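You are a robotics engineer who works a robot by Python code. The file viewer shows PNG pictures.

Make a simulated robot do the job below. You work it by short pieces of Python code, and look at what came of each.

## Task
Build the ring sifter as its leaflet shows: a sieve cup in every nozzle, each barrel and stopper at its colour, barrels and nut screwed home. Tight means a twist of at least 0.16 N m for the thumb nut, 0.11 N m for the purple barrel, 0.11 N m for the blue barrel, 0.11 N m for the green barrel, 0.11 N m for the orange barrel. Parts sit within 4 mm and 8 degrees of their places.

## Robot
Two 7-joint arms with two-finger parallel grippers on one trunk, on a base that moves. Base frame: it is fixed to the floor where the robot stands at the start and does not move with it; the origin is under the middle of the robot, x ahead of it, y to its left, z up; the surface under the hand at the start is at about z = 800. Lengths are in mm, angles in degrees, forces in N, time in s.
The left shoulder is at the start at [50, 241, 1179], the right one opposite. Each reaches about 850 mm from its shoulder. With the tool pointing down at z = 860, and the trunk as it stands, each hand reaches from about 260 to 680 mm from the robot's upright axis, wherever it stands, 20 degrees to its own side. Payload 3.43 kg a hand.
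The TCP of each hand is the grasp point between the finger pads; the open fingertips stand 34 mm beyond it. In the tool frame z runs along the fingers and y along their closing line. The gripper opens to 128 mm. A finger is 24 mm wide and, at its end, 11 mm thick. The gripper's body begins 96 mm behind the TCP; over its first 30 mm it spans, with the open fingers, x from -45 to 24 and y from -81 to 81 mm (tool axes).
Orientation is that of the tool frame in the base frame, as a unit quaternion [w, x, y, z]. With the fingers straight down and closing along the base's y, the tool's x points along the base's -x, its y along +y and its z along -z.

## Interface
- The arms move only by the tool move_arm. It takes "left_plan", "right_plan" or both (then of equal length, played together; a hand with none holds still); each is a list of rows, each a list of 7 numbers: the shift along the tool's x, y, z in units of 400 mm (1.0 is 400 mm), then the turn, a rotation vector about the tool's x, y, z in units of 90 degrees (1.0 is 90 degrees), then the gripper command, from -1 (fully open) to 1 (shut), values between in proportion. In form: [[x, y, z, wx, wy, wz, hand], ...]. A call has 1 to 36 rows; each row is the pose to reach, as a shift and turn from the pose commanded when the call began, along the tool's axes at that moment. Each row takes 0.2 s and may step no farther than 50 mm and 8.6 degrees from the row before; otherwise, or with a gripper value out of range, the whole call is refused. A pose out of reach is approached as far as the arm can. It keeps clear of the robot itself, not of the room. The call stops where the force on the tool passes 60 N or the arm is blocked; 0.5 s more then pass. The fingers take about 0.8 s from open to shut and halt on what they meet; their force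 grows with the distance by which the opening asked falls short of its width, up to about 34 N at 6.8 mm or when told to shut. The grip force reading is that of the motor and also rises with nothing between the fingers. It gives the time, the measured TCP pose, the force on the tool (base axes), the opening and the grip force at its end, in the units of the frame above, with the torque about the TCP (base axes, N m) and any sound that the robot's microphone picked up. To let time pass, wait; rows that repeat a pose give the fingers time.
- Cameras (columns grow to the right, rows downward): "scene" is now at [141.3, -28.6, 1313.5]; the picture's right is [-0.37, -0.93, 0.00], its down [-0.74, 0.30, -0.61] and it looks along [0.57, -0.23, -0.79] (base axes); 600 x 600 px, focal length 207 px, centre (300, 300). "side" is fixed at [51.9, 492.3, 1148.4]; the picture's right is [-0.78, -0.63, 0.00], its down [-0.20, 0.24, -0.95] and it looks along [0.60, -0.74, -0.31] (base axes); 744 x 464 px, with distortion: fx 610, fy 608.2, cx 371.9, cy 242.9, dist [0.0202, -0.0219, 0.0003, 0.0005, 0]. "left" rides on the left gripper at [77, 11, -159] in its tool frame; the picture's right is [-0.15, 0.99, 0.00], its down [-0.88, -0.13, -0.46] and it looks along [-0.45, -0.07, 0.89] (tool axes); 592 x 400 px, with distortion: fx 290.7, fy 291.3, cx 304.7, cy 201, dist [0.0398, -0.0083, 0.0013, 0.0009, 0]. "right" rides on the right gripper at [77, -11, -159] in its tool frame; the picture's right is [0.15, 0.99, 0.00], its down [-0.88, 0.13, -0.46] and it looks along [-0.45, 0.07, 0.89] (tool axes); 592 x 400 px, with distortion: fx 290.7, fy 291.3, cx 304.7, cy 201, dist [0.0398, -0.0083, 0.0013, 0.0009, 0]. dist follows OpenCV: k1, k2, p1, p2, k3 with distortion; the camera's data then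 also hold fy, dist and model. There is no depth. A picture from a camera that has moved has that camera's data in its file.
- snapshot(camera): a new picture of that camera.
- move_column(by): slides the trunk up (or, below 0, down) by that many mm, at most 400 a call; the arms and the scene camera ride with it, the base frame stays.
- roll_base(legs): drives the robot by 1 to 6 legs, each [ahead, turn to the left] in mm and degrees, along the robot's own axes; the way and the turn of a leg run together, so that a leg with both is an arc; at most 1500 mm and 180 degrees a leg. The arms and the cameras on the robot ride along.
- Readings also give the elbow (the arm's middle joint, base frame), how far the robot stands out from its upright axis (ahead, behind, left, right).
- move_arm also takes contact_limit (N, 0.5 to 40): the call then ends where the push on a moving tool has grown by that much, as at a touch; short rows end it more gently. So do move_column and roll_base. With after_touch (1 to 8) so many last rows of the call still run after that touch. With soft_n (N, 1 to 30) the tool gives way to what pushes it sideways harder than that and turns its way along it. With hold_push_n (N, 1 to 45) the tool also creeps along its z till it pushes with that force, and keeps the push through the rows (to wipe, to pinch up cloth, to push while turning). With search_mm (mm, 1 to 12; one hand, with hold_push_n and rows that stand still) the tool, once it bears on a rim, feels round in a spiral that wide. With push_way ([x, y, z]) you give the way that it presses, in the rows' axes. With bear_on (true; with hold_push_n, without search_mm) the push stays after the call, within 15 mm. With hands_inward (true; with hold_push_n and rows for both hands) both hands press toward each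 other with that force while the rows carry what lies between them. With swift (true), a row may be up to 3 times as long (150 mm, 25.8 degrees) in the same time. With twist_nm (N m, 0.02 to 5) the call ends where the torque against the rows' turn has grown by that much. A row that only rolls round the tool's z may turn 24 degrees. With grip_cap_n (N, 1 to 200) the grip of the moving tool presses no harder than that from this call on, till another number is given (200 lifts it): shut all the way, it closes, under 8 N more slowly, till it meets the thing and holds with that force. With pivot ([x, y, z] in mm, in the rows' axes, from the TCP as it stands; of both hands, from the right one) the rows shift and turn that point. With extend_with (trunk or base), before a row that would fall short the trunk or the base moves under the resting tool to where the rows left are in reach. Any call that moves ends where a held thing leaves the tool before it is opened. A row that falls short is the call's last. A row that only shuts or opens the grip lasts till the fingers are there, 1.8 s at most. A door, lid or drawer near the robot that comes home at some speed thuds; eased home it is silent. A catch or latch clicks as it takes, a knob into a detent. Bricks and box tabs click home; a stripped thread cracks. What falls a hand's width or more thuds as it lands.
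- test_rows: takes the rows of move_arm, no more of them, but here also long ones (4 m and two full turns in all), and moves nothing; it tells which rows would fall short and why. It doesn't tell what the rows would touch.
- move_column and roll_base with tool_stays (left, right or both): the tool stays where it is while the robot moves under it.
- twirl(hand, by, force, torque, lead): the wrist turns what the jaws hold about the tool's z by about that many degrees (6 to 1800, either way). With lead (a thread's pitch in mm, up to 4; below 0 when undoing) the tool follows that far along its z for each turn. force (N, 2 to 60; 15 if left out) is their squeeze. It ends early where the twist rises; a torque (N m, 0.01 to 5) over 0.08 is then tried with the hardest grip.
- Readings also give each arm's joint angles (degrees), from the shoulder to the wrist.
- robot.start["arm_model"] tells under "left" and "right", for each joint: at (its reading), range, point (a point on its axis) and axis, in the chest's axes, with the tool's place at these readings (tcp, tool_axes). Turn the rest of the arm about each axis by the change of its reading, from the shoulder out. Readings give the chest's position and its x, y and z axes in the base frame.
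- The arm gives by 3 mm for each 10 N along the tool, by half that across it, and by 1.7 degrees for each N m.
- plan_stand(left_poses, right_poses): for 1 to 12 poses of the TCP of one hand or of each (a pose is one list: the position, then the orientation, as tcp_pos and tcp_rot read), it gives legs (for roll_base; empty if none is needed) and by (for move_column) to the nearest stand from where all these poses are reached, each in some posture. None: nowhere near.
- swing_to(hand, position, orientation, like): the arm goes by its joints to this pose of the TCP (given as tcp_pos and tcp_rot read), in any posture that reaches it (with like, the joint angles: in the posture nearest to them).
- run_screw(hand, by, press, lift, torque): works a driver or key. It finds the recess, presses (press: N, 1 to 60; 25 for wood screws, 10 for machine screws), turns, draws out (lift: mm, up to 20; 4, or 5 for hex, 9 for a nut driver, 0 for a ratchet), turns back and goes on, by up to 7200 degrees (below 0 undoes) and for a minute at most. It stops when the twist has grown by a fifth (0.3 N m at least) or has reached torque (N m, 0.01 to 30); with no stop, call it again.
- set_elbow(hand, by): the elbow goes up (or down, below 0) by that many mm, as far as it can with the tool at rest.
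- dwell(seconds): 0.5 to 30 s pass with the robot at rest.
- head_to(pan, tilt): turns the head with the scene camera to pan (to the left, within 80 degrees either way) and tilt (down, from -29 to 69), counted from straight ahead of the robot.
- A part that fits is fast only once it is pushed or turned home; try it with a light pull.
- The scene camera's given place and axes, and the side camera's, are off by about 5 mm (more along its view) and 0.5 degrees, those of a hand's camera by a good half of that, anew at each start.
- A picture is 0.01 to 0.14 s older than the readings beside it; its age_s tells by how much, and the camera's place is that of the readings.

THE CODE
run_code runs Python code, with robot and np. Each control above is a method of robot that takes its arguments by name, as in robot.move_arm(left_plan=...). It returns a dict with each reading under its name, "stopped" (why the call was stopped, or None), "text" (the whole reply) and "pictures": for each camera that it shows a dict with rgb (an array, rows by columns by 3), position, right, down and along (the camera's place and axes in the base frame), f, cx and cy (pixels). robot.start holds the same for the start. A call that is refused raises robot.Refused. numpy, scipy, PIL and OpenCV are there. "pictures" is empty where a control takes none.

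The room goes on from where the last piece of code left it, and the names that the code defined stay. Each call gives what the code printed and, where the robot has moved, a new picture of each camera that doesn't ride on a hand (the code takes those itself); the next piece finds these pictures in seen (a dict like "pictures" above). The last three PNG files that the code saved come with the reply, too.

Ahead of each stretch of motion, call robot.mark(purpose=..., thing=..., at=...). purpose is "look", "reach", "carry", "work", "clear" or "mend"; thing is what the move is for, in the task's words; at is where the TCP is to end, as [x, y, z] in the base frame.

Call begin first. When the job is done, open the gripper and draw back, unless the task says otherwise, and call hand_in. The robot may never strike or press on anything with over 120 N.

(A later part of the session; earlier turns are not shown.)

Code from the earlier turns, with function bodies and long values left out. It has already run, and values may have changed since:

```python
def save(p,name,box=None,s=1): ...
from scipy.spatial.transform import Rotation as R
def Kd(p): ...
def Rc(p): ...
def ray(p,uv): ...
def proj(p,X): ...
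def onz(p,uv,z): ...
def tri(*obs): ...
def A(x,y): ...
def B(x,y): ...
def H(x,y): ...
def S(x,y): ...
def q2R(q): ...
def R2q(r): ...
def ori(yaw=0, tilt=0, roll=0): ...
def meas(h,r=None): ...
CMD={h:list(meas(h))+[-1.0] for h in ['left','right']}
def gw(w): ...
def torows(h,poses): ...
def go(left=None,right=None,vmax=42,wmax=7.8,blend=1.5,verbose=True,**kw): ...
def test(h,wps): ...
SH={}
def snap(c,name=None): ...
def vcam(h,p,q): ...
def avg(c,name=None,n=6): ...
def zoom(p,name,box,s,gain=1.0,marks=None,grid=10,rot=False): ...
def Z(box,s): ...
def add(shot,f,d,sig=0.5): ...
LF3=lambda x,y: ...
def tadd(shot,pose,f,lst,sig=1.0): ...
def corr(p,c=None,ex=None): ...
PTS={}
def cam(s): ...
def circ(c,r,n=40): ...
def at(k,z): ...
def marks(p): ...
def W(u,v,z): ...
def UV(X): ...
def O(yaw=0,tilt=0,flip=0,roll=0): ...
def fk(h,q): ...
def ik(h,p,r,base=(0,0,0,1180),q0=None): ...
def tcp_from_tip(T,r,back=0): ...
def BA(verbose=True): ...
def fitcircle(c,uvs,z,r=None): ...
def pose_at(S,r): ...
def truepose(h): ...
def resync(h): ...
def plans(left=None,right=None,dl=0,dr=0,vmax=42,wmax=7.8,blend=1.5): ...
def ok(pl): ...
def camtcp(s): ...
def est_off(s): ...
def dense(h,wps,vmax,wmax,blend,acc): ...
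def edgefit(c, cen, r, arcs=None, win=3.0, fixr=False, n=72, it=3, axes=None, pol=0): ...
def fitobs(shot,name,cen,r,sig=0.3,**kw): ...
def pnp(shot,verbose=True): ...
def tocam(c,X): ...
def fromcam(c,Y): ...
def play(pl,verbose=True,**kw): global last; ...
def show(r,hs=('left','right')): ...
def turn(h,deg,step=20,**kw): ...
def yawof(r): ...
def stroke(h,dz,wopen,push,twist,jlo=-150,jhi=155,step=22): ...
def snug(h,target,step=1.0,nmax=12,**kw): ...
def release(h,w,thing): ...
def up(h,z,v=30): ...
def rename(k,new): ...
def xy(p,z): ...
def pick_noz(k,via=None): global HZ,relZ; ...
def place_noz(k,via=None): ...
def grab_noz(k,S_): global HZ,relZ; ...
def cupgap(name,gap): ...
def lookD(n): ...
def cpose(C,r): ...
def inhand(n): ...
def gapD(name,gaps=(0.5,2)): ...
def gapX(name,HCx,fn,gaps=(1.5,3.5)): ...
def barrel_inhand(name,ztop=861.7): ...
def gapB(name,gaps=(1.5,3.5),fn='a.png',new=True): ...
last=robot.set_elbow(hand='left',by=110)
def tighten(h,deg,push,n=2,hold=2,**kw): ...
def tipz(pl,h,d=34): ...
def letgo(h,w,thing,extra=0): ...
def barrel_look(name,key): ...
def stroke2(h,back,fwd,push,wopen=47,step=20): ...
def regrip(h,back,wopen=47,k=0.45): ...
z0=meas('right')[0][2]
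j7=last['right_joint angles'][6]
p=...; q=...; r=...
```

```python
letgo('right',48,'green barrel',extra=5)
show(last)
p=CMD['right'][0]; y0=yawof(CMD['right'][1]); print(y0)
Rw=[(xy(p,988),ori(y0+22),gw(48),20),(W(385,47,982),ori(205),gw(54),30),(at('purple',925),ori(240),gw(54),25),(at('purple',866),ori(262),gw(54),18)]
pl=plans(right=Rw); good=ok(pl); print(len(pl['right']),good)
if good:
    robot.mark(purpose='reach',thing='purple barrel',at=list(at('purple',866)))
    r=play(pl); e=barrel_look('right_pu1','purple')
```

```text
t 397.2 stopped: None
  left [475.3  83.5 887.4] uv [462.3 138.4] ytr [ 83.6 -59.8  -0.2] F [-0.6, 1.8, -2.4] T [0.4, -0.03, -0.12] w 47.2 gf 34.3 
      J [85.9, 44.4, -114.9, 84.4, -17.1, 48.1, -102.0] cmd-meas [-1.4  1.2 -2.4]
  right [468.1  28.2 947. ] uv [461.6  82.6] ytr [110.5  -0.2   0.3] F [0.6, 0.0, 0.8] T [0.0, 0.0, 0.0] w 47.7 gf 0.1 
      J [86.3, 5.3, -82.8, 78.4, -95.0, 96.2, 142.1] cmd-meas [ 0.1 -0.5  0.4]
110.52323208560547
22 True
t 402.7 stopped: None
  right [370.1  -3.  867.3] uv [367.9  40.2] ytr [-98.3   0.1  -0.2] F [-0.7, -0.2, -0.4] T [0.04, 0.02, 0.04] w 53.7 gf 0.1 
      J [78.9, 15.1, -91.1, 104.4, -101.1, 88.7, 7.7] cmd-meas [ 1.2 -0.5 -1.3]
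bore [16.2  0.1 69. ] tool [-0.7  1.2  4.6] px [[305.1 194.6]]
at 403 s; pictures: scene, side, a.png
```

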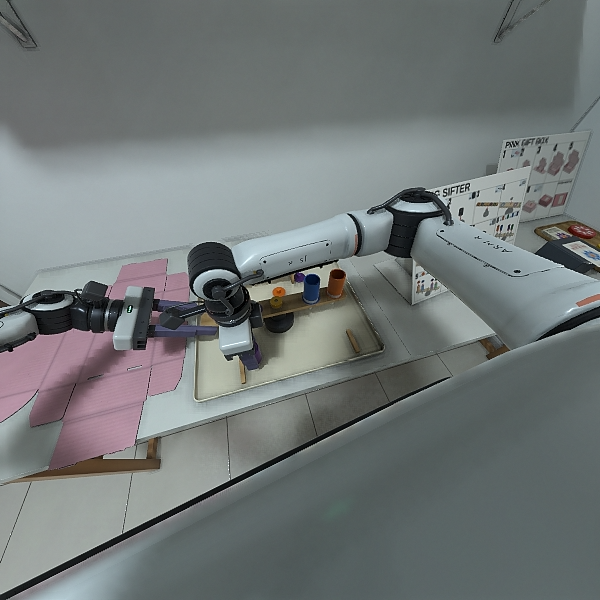

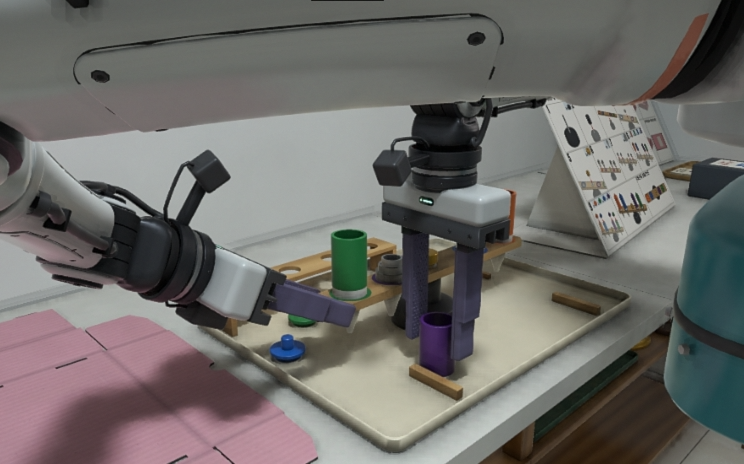

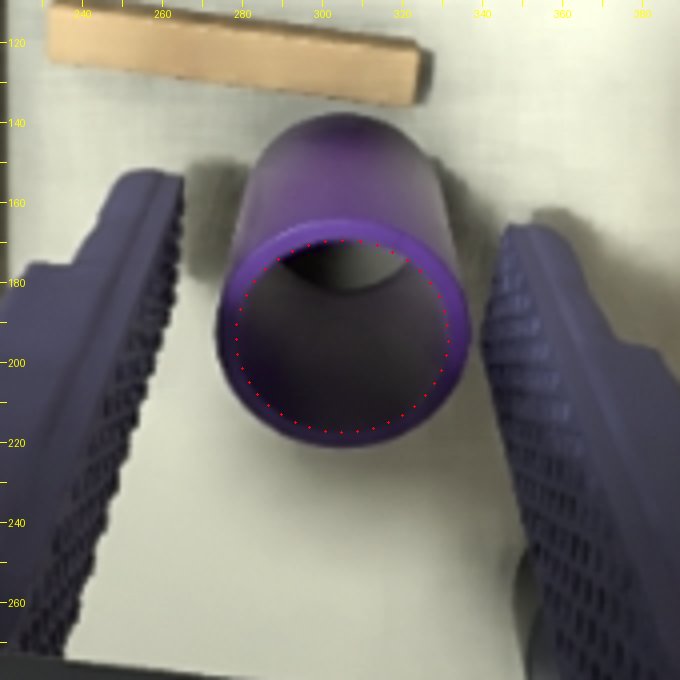

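```python
r=play({'right':[(CMD['right'][0],CMD['right'][1],1.0)]})
avg('right','right_pu2',4); c=cam('right_pu2'); f=edgefit(c,onz(c,(303.6,194.4),861.6),16.2,win=2); print(f[1:],proj(c,f[0])); HB=tocam(c,f[0])
NP=W(460.7,16.5,0); p=CMD['right'][0]; qe=ori(410); NPt=NP-qe.apply([-0.8,0,0])
Rw=[(xy(p,940),ori(300),None,30),(W(395,30,976),ori(335),None,30),(xy(NPt,976),ori(388),None,20),(xy(NPt,959),qe,None,8)]
pl=plans(right=Rw); good=ok(pl); print(len(pl['right']),good)
if good:
    robot.mark(purpose='carry',thing='purple barrel',at=list(xy(NP,957)))
    r=play(pl); c,ch=gapB('right_pu3')
    avg('side','side_pu3',6); zoom(SH['side_pu3'],'b.png',(345,200,435,300),10,gain=1.1)
```

```text
t 403.9 stopped: None
  right [370.1  -3.1 867.4] uv [367.9  40.1] ytr [-98.3   0.1  -0.2] F [-0.6, 0.1, 0.1] T [0.01, -0.01, -0.01] w 36.7 gf 34.2 
      J [79.0, 15.1, -91.1, 104.4, -101.1, 88.7, 7.8] cmd-meas [ 1.2 -0.4 -1.4]
(np.float64(16.289461402378294), 0.11500048382322947, 70) [[303.4 194.2]]
21 True
t 408.5 stopped: None
  right [457.9 -37.2 959.1] uv [459.1  16.5] ytr [49.7 -0.3  0.2] F [0.6, -0.8, -0.5] T [0.0, 0.01, 0.0] w 36.7 gf 34.1 
      J [88.5, 17.9, -83.8, 90.7, -91.1, 95.8, -157.0] cmd-meas [ 1.1 -0.8 -0.1]
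right_pu3 top [16.2  0.1 22. ] [ 0.1 -0.2  0. ] [459.2  17.1 954.3]
1.5 ring [  1.6   0.4 -75.7] 0.06 collar [  1.4   0.5 -75.7] 0.09 cup [  1.5   1.2 -52.1] 0.05
3.5 ring [  1.8   0.9 -77.7] 0.07 collar [  1.6   1.  -77.7] 0.1 cup [  1.9   1.9 -54.1] 0.04
at 409 s; pictures: scene, side, a.png, b.png
```

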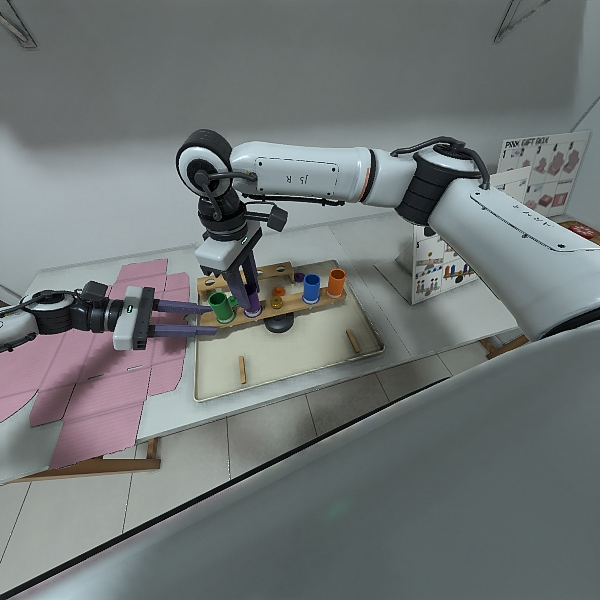

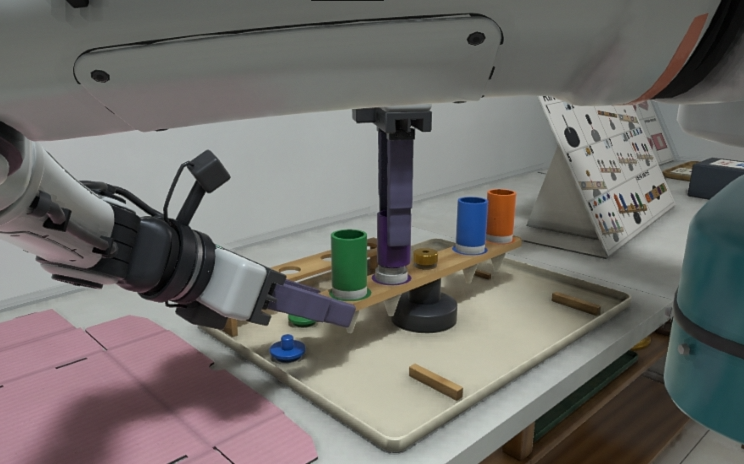

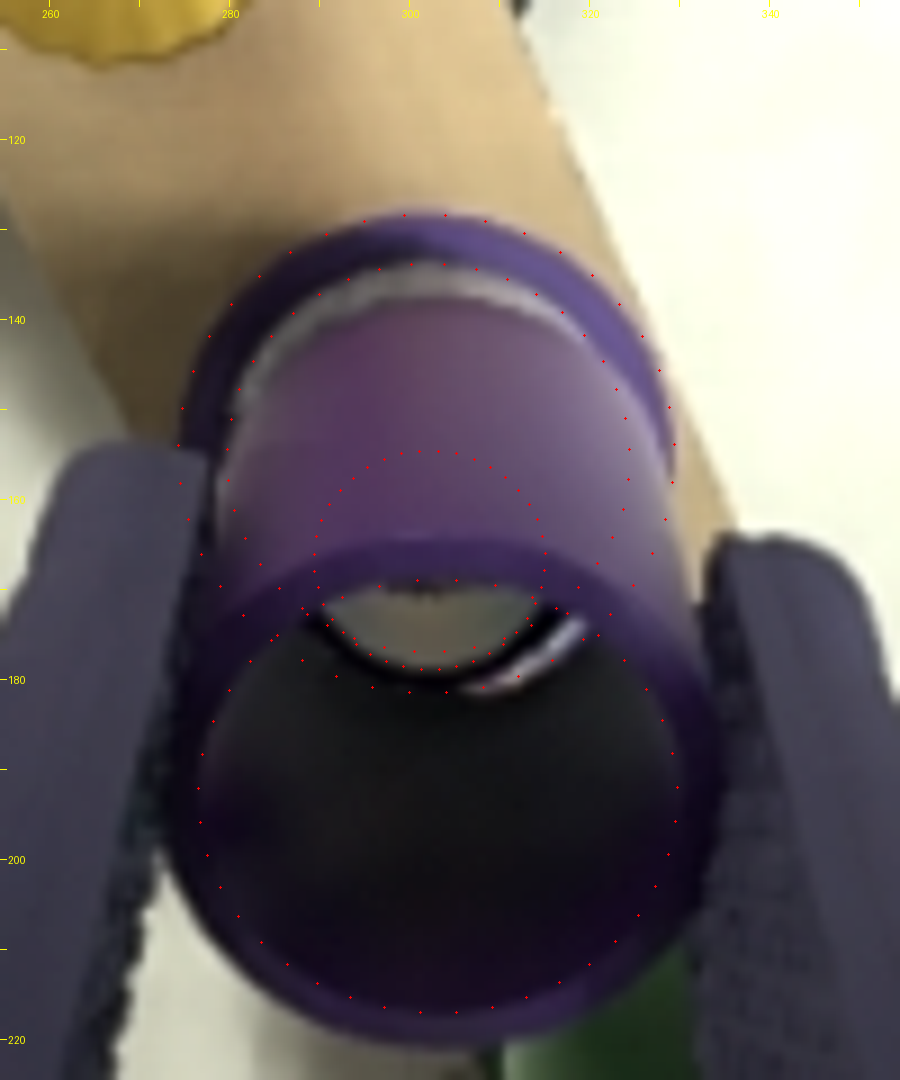

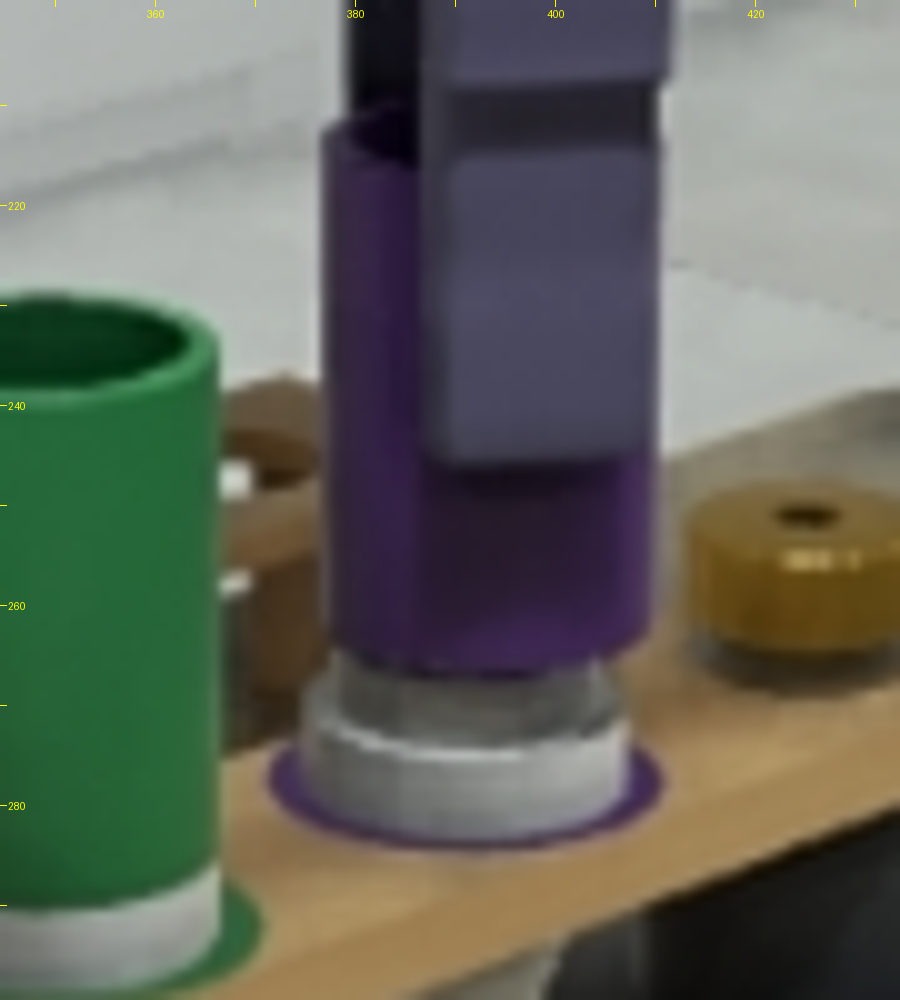

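```python
p,q,g=CMD['right']
r=play({'right':[(p+W(1.7,0.7,-d),q,1.0) for d in (0,0.7,2,3.5,5,6.5,8)]},contact_limit=4)
c,ch=gapB('right_pu4',gaps=(-3,0))
avg('side','side_pu4',6); zoom(SH['side_pu4'],'b.png',(345,200,435,300),10,gain=1.1)
```

```text
t 410.1 stopped: None
  right [458.6 -38.2 952.7] uv [459.9  15.6] ytr [49.6 -0.1  0.3] F [-0.5, -0.2, 2.5] T [0.0, 0.0, -0.05] w 36.7 gf 34.0 
      J [87.9, 17.7, -84.2, 90.2, -91.7, 95.2, -157.4] cmd-meas [ 2.1  0.7 -1.7]
right_pu4 top [16.2  0.1 22. ] [ 0.1 -0.2  0. ] [460.9  16.9 947.6]
-3 ring [ -0.3   0.1 -71.2] 0.07 collar [ -0.6  -0.2 -71.2] 0.08 cup [ -0.4   0.9 -47.6] 0.09
0 ring [ -0.1   0.7 -74.2] 0.09 collar [ -0.3   0.4 -74.2] 0.07 cup [  0.2   2.1 -50.6] 0.08
at 410 s; pictures: scene, side, a.png, b.png
```

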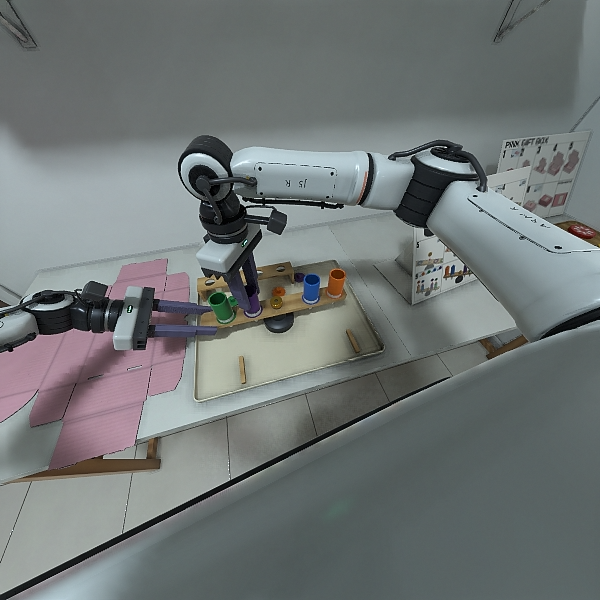

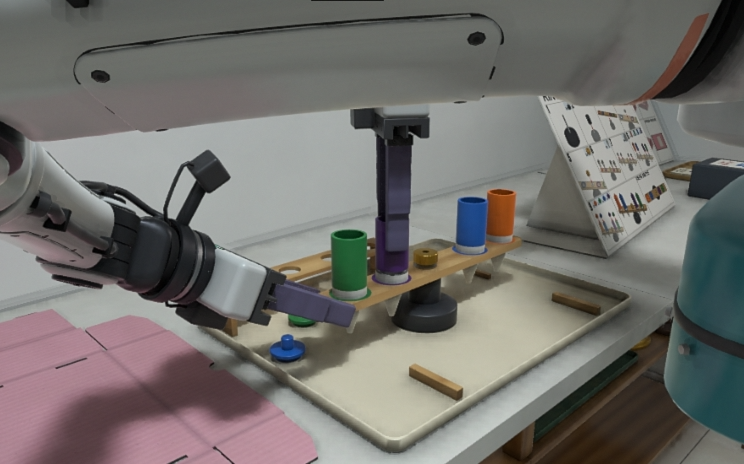

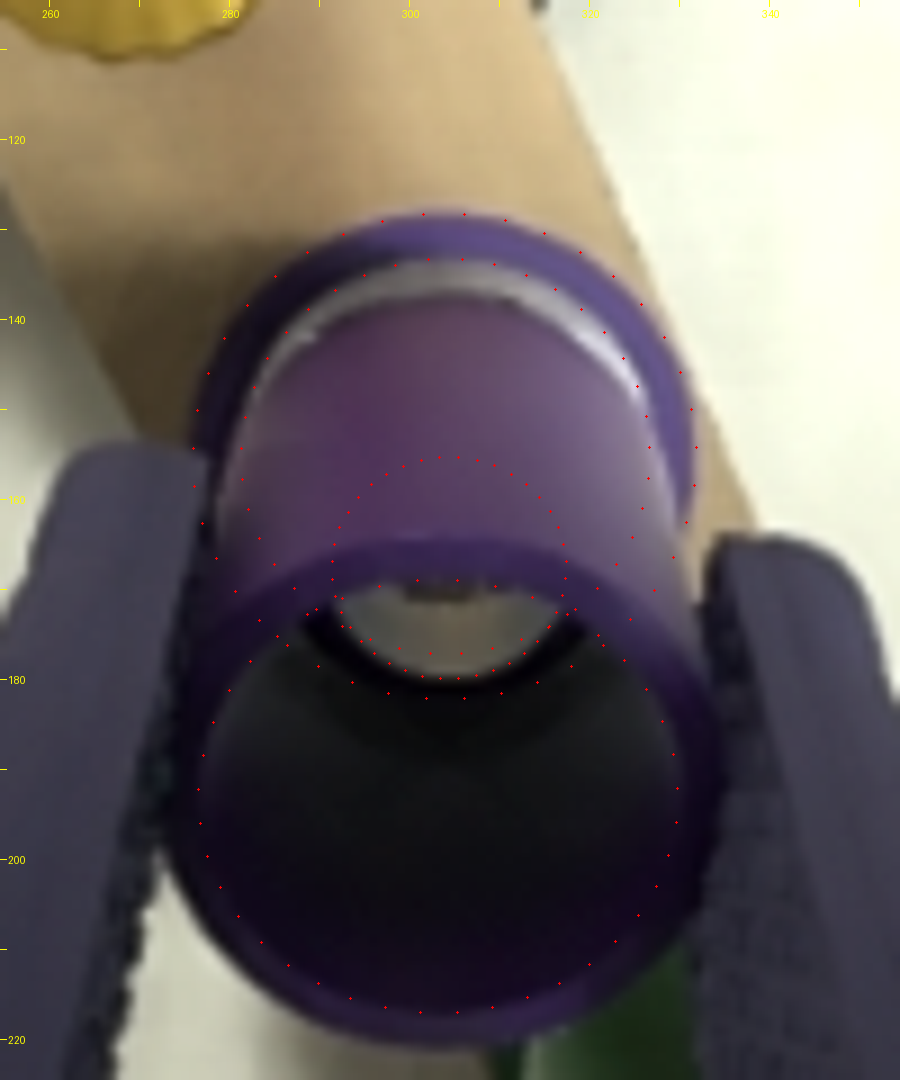

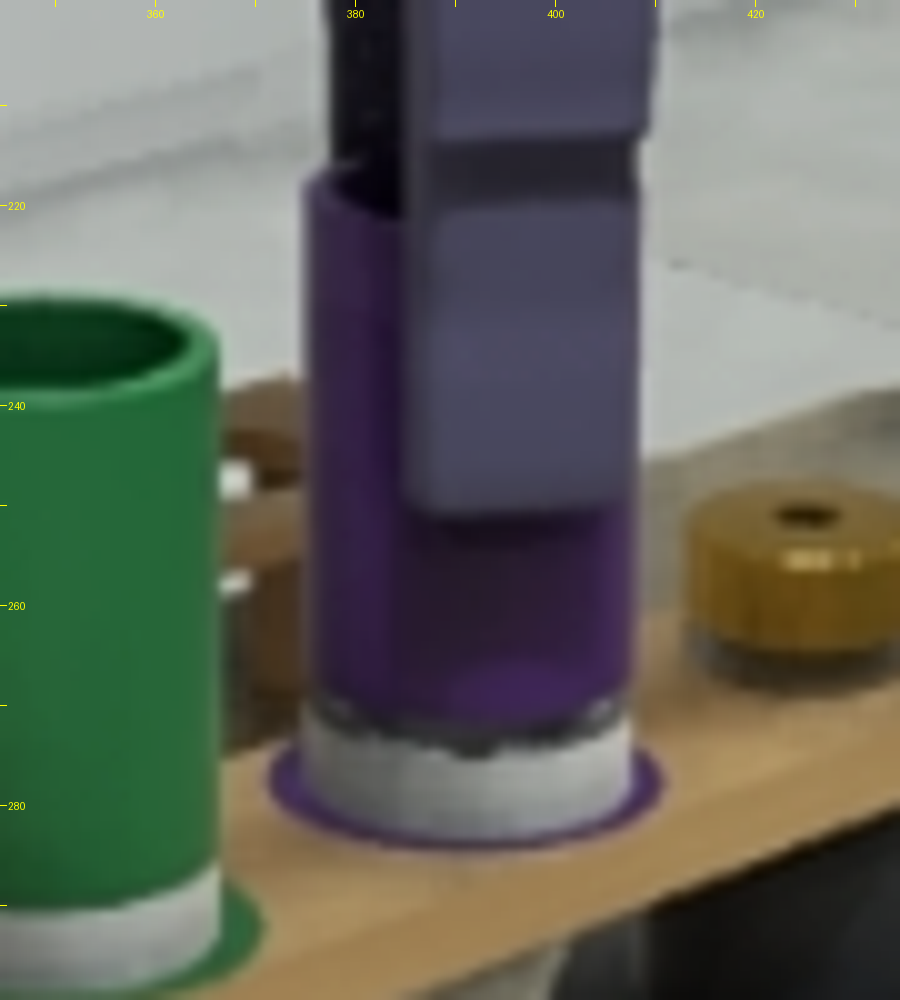

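```python
robot.mark(purpose='work',thing='purple barrel',at=list(meas('right')[0]-[0,0,4]))
z0=meas('right')[0][2]; j7=last['right_joint angles'][6]
r=turn('right',163-j7,step=21,hold_push_n=7,twist_nm=0.3,pivot=[-0.7,0,0])
print('sank',z0-meas('right')[0][2])
if not r['stopped']:
    p,q,g=CMD['right']; q0=ori(yawof(q)); F=np.array(last['right_contact_force']); dz=0.45*max(F[2],0)
    p1=p+[0,0,dz]; p2=p1+np.r_[0.12*F[:2],0]+q0.apply([-0.6,0,0])
    rows=[(p1,q,1.0),(p1,q,gw(47)),(p2,q0*R.from_euler('z',-7,degrees=True),gw(47))]+[(p2,q0*R.from_euler('z',a,degrees=True),gw(47)) for a in np.linspace(-7,-289,13)[1:]]
    rows+=[(p2,rows[-1][1],1.0)]
    play({'right':rows},verbose=False)
    r=turn('right',210,step=21,hold_push_n=10,twist_nm=0.3)
    if not r['stopped']:
        rr=tighten('right',50,26,n=8,hold=1,twist_nm=0.3)
        rr=tighten('right',10,26,n=2,hold=1,twist_nm=0.3)
show(last)
avg('side','side_pu5',6); zoom(SH['side_pu5'],'b.png',(300,175,540,340),5,gain=1.1)
```

```text
t 413.8 stopped: None
  right [459.1 -36.3 950. ] uv [460.2  17.5] ytr [89.7  0.3 -0.3] F [-0.3, 0.7, 5.5] T [0.01, 0.03, 0.02] w 36.7 gf 34.0 
      J [82.7, 17.2, -78.0, 90.8, -97.0, 99.5, 162.6] cmd-meas [0. 0. 0.]
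sank 2.7000000000000455
t 420.9 stopped: None
  right [458.9 -35.9 947.3] uv [460.   17.9] ytr [168.4  -0.    0. ] F [-1.2, -1.3, 8.7] T [-0.04, 0.12, 0.06] w 37.7 gf 33.9 
      J [84.0, 17.1, -80.1, 90.3, -95.8, 98.1, 83.9] cmd-meas [0. 0. 0.]
J7 133.1 z 946.6 F [-2.6, -1.2, 27.7] T [-0.23, 0.18, 0.18] | other F [2.8, 0.9, -7.1] T [-0.13, 0.01, 0.1] None []
J7 143.0 z 946.6 F [-1.6, -1.6, 26.6] T [-0.26, 0.08, 0.21] | other F [1.9, 2.5, -6.8] T [-0.08, -0.02, 0.12] None []
t 424.0 stopped: None
  left [473.2  84.5 882.8] uv [460.1 139.1] ytr [ 83.8 -60.5  -0.3] F [1.9, 2.5, -6.8] T [-0.08, -0.02, 0.12] w 47.2 gf 33.5 
      J [84.8, 44.5, -114.5, 84.1, -16.6, 47.9, -103.0] cmd-meas [0.7 0.2 2.2]
  right [460.8 -35.4 946.6] uv [461.8  18.6] ytr [109.   -0.   -0.2] F [-1.6, -1.6, 26.6] T [-0.26, 0.08, 0.21] w 37.7 gf 34.2 
      J [82.1, 16.7, -78.0, 89.9, -97.7, 99.6, 143.0] cmd-meas [0. 0. 0.]
at 424 s; pictures: scene, side, b.png
```

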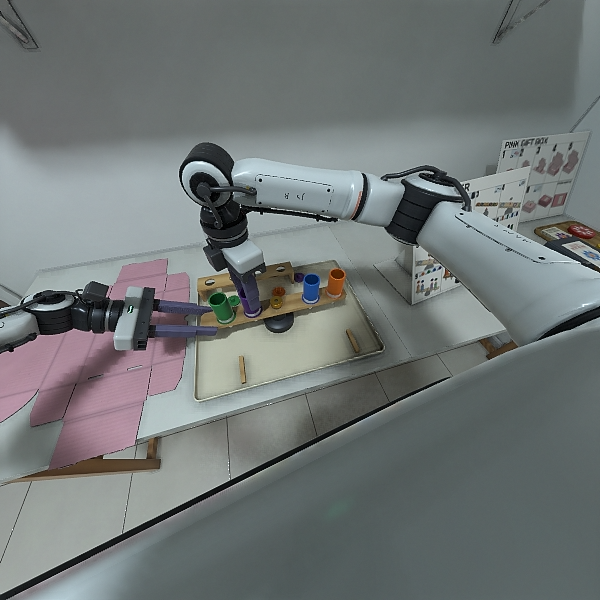

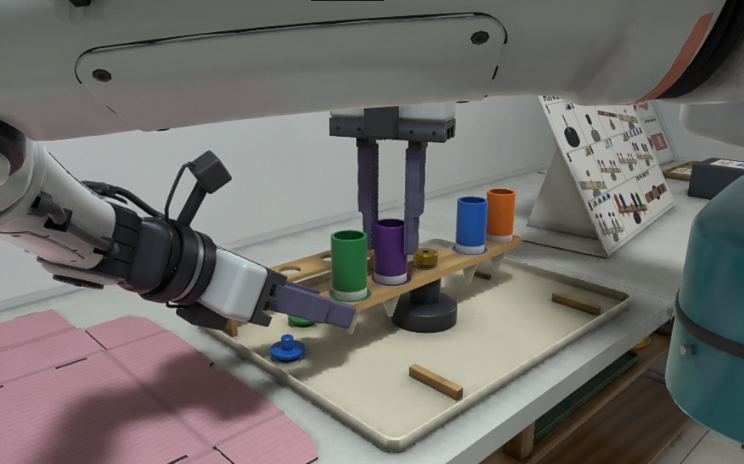

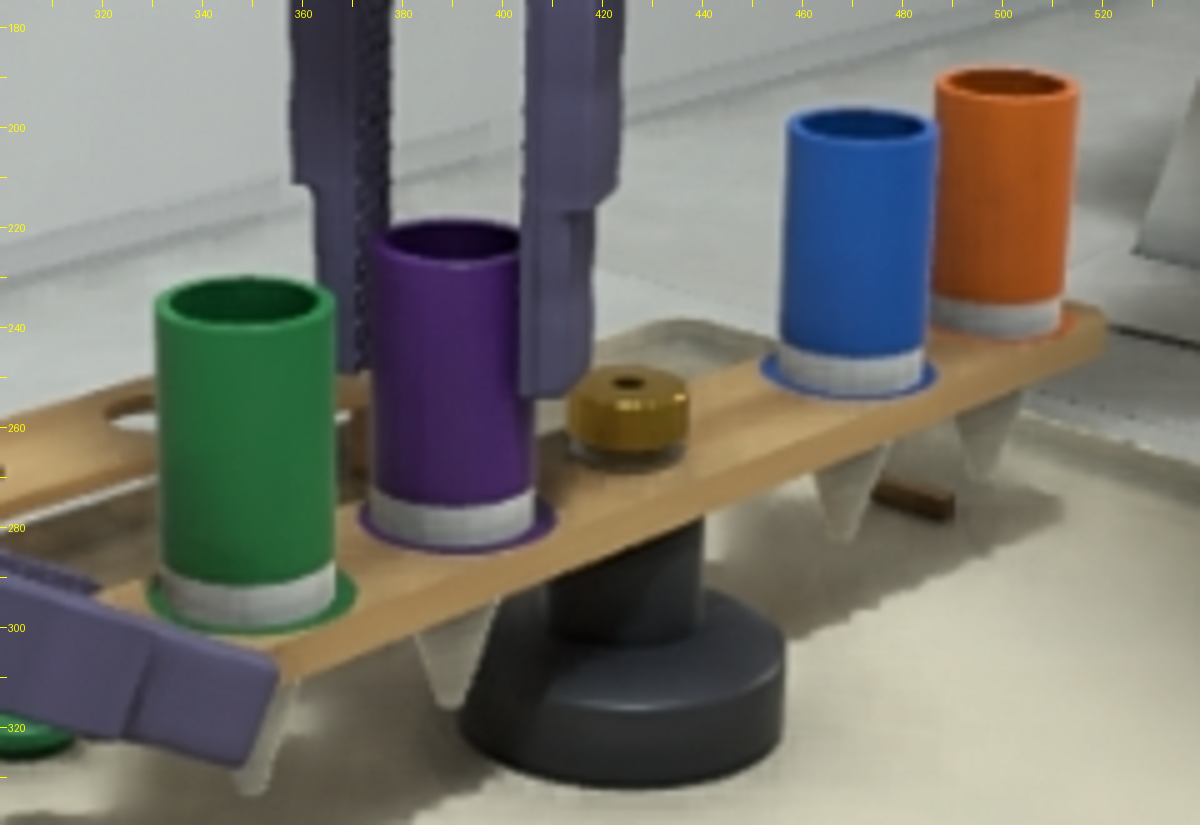

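```python
letgo('right',48,'purple barrel')
show(last)
rT=O(0,0,180)
p=CMD['right'][0]
Rw=[(xy(p,990),ori(125),gw(48),20),(W(545,66,985),ori(168),gw(30),30),(at('sgreen',930),rT,gw(30),30),(at('sgreen',872),rT,gw(30),25),(at('sgreen',850.5),rT,gw(30),10)]
pl=plans(right=Rw); good=ok(pl); print(len(pl['right']),good); tipz(pl,'right')
def stopper_look(name,key,fn='a.png',guess=None):
    avg('right',name,4); c=cam(name); q=SH[name]['tcp'][1]; g=PTS[key] if guess is None else guess
    fl=edgefit(c,xy(g,814),19.8,win=4,arcs=[(50,130),(230,310)],fixr=True); kn=edgefit(c,xy(fl[0],828),6.3,win=2.5)
    print('flange',UV(fl[0]),round(fl[2],2),'knob',UV(kn[0]),np.round(kn[1:],2),'tool',q.inv().apply(kn[0]-camtcp(name)),'px',proj(c,kn[0]))
    zoom(c,fn,(250,120,360,230),8,gain=1.3,marks=[proj(c,circ(fl[0],fl[1])),proj(c,circ(kn[0],kn[1],20))]); return c,fl,kn
if good:
    robot.mark(purpose='reach',thing='green stopper',at=list(at('sgreen',850)))
    r=play(pl); c,fl,kn=stopper_look('right_sg1','sgreen')
```

```text
t 424.9 stopped: None
  left [473.5  84.3 884.4] uv [460.4 139. ] ytr [ 83.7 -60.   -0.1] F [0.2, 0.1, -0.8] T [0.15, -0.01, -0.03] w 47.2 gf 33.6 
      J [85.5, 44.5, -114.8, 84.4, -17.0, 48.0, -102.3] cmd-meas [0.4 0.4 0.6]
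  right [461.2 -37.5 943.4] uv [462.4  16.6] ytr [108.8   0.1  -0.1] F [-0.5, 0.1, -0.3] T [0.0, 0.01, -0.01] w 47.6 gf 0.0 
      J [81.9, 17.1, -78.1, 90.6, -97.7, 99.4, 143.3] cmd-meas [-0.2  0.2 -0.1]
16 True
[462.3  16.7 915.8] 111 48
[462.3  16.7 933.7] 117 48
[464.1  17.8 950.7] 124 48
[474.9  24.2 955.2] 132 48
[489.6  33.  954.3] 139 30
[504.3  41.8 953.5] 147 30
[519.1  50.5 952.6] 155 30
[533.8  59.3 951.7] 162 30
[546.   66.7 941.4] 168 30
[553.1  71.3 915.4] 171 30
[557.1  73.9 888.5] 173 30
[557.6  74.2 863.7] 173 30
[557.6  74.2 841.7] 173 30
[557.6  74.2 828.7] 173 30
[557.6  74.2 819.8] 173 30
[557.6  74.2 816.5] 173 30
t 428.5 stopped: None
  right [561.1   8.2 849.6] uv [556.3  73.6] ytr [173.    0.2   0.1] F [-0.3, 0.4, 0.6] T [-0.01, -0.01, 0.0] w 29.9 gf 0.1 
      J [79.8, -2.7, -87.8, 46.8, -99.1, 85.1, 56.7] cmd-meas [1.3 0.4 0.9]
flange [556.3  74.1 814. ] 0.07 knob [556.1  73.5 828. ] [ 5.9  0.2 68. ] tool [-0.4 -0.6 23. ] px [[303.1 181.7]]
at 429 s; pictures: scene, side, a.png
```

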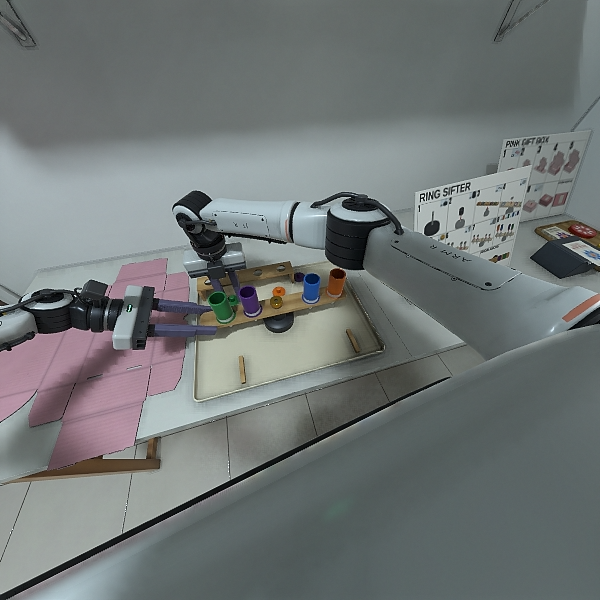

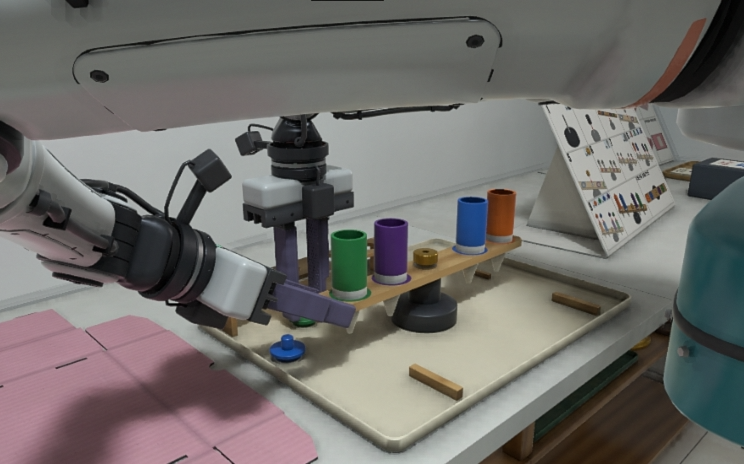

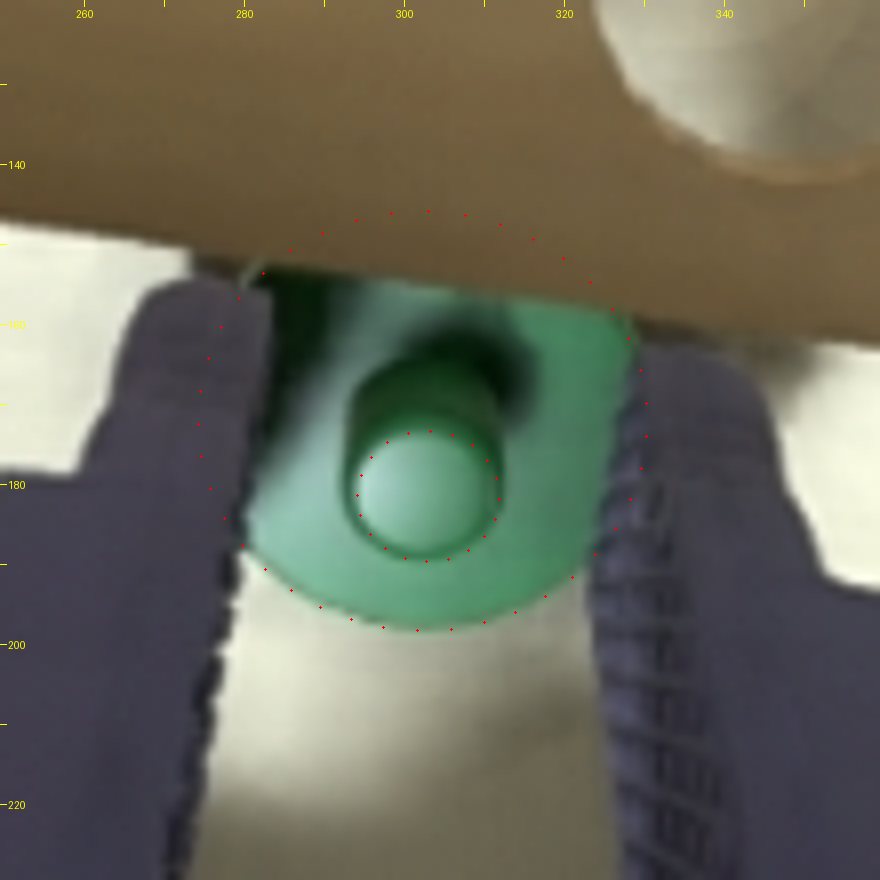

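```python
r=play({'right':[(CMD['right'][0],CMD['right'][1],1.0)]})
zg=CMD['right'][0][2]; zt=0.5*(meas('right')[0][2]+camtcp('right_sg1')[2]); print(zg,zt)
BG=W(461.2,82.5,0); p=CMD['right'][0]
Rw=[(xy(p,975),rT,None,35),(xy(0.55*p+0.45*BG,1008),rT,None,30),(xy(BG,1006),rT,None,20),(xy(BG,zg+138+5),rT,None,7)]
pl=plans(right=Rw); good=ok(pl); tipz(pl,'right',46)
if good:
    robot.mark(purpose='carry',thing='green stopper',at=list(xy(BG,988)))
    r=play(pl)
    avg('right','right_sg2',4); c=cam('right_sg2'); zoom(c,'a.png',(250,100,360,220),8,gain=1.3)
    avg('side','side_sg2',6); zoom(SH['side_sg2'],'b.png',(310,185,390,265),12,gain=1.1)
```

```text
t 429.3 stopped: None
  right [561.1   8.3 849.5] uv [556.3  73.7] ytr [173.    0.2   0.1] F [0.3, -0.6, -0.1] T [0.01, 0.01, -0.03] w 12.0 gf 33.8 
      J [79.8, -2.7, -87.8, 46.8, -99.1, 85.1, 56.7] cmd-meas [1.3 0.3 1. ]
850.5 850.2624898722655
[557.6  74.2 815. ] 173 0
[557.6  74.2 844.4] 173 0
[557.6  74.2 878. ] 173 0
[557.1  74.2 910.6] 173 0
[546.6  75.1 936.1] 173 0
[525.2  77.  953.2] 173 0
[504.7  78.8 961.2] 173 0
[485.9  80.4 960.9] 173 0
[468.5  81.9 959.8] 173 0
[461.3  82.5 955.4] 173 0
[461.2  82.5 949.5] 173 0
[461.2  82.5 947.5] 173 0
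t 432.1 stopped: None
  right [467.8  28.9 992.9] uv [461.2  83.3] ytr [173.    0.2   0.1] F [-0.5, -0.2, -0.1] T [0.02, -0.02, 0.0] w 12.0 gf 33.8 
      J [91.5, 4.9, -80.9, 77.5, -90.4, 99.4, 79.7] cmd-meas [-0.1 -0.8  0.6]
at 432 s; pictures: scene, side, a.png, b.png
```

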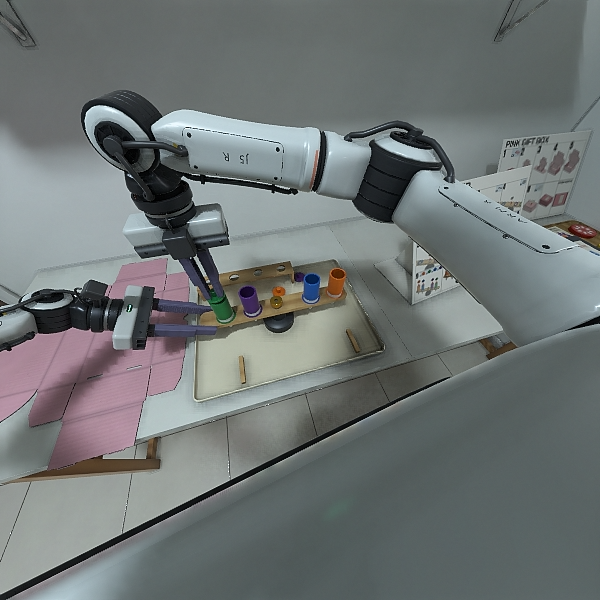

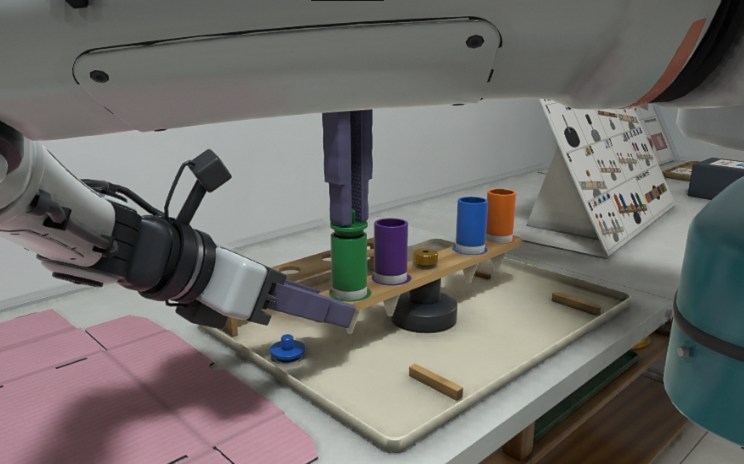

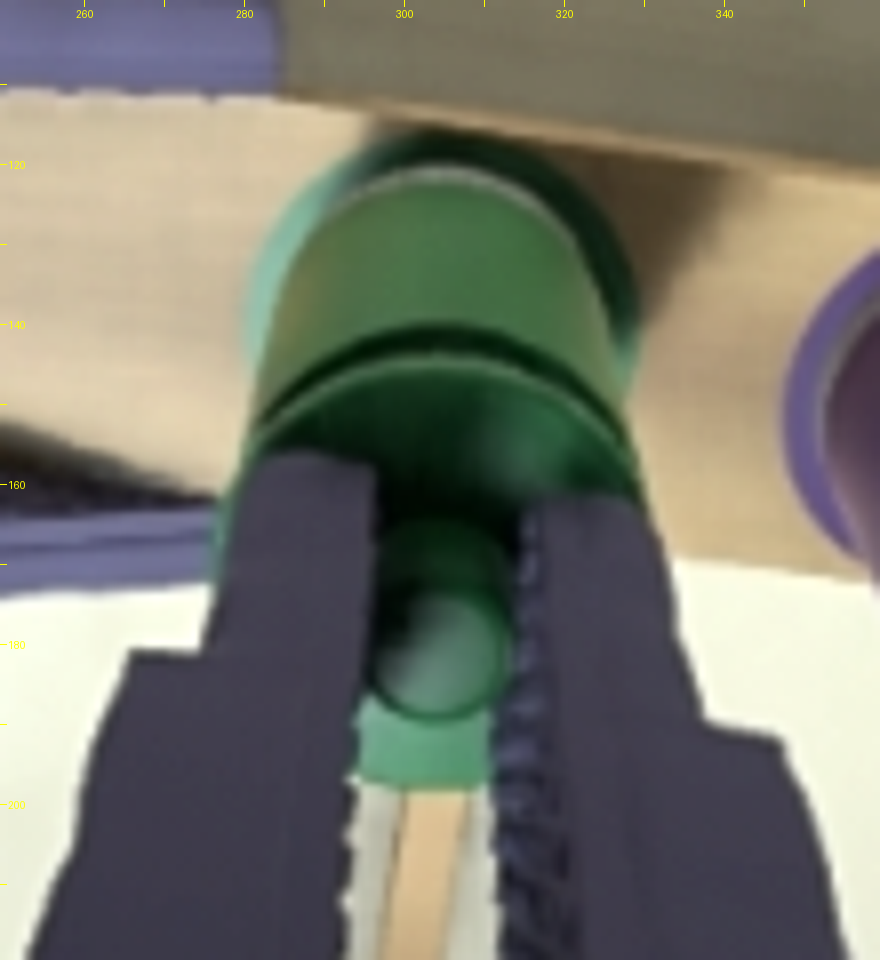

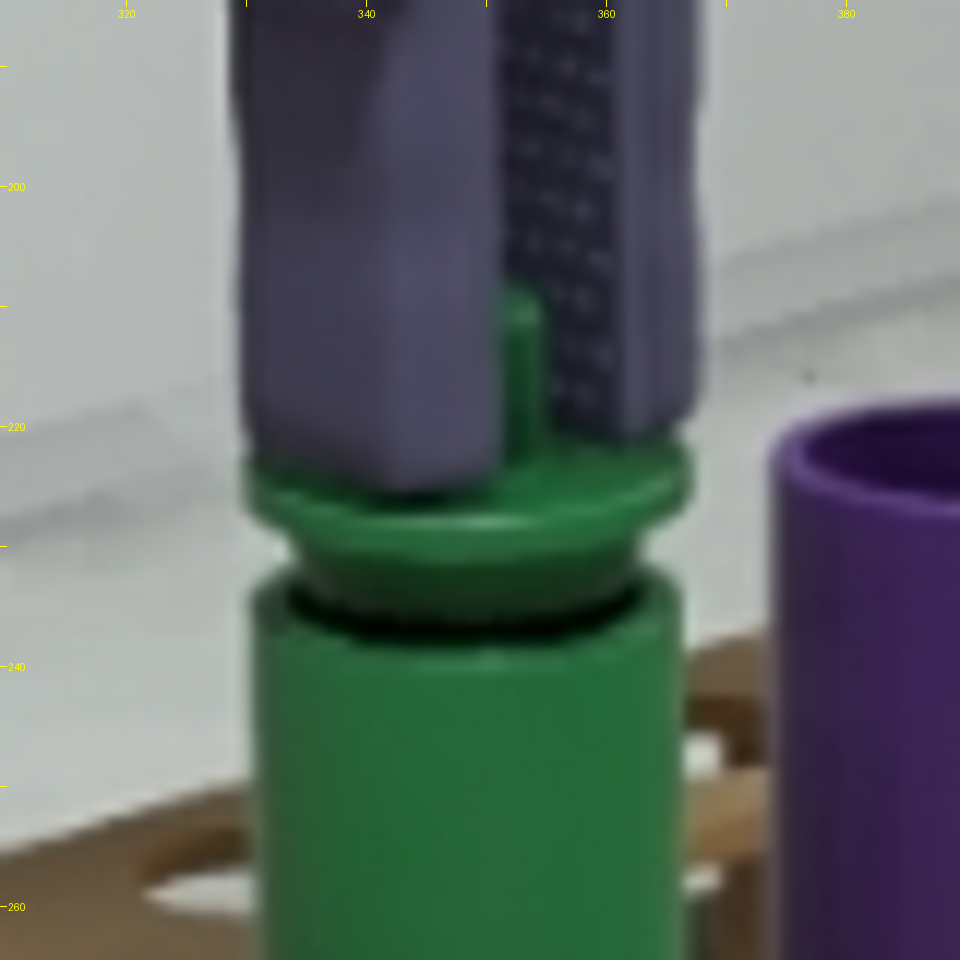

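```python
c1=cam('right_sg1'); HS=tocam(c1,fl[0])
def gapS(name,HSx,gaps=(8,10),fn='a.png',new=True):
    if new: avg('right',name,4)
    c=cam(name); ch=fromcam(c,HSx)
    fb=edgefit(c,ch-[0,0,3.5],20.0,win=2,arcs=[(220,320)],fixr=True,pol=-1)
    print('flange bottom',UV(fb[0]-ch),round(fb[2],2),UV(fb[0]))
    for gap in gaps:
        bt=edgefit(c,fb[0]-[0,0,gap],19.45,win=2.2,arcs=[(220,320)],fixr=True,pol=1)
        bb=edgefit(c,fb[0]-[0,0,gap+57.6],19.45,win=2,arcs=[(215,325)],fixr=True,pol=1)
        print(gap,'barrel top',UV(bt[0]-fb[0]),round(bt[2],2),'barrel foot',UV(bb[0]-fb[0]),round(bb[2],2))
    zoom(c,fn,(260,105,350,205),10,gain=1.3,marks=[proj(c,circ(x[0],x[1],60)) for x in (fb,bt,bb)])
gapS('right_sg2',HS,new=False)
```

```text
flange bottom [ 0.6 -1.1 -3.5] 0.02 [461.4  82.9 953.8]
8 barrel top [ 0.7 -0.1 -8. ] 0.05 barrel foot [  0.4   0.6 -65.6] 0.1
10 barrel top [  0.2  -0.1 -10. ] 0.06 barrel foot [ -0.    0.7 -67.6] 0.09
at 432 s; pictures: a.png
```

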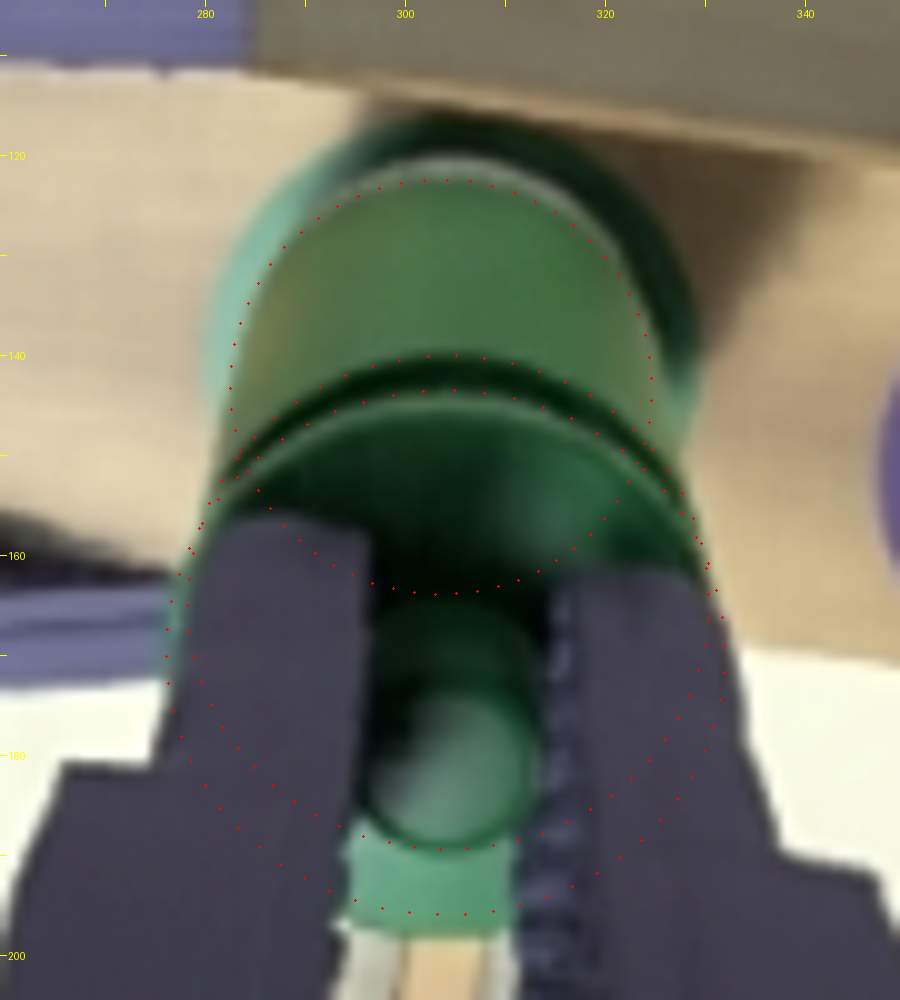

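```python
p,q,g=CMD['right']; z0=meas('right')[0][2]
r=play({'right':[(p+W(0.3,0,-d),q,1.0) for d in (2,4,6,8,10,12,13)]},contact_limit=4)
print('down',z0-meas('right')[0][2])
avg('side','side_sg3',6); zoom(SH['side_sg3'],'b.png',(310,185,390,265),12,gain=1.1)
```

```text
t 434.3 stopped: stopped in row 7 (right hand): the force on the tool changed by as much as was asked; the commanded pose now lies on the row's line, as far along as the tool got
  right [467.4  28.9 984. ] uv [460.8  83.2] ytr [173.    0.2   0.1] F [-0.1, 0.2, 1.1] T [0.01, -0.03, -0.01] w 12.0 gf 34.0 
      J [90.6, 5.1, -81.5, 77.9, -91.1, 98.5, 79.8] cmd-meas [ 0.6 -0.8  0. ]
down 8.899999999999977
at 434 s; pictures: scene, side, b.png
```

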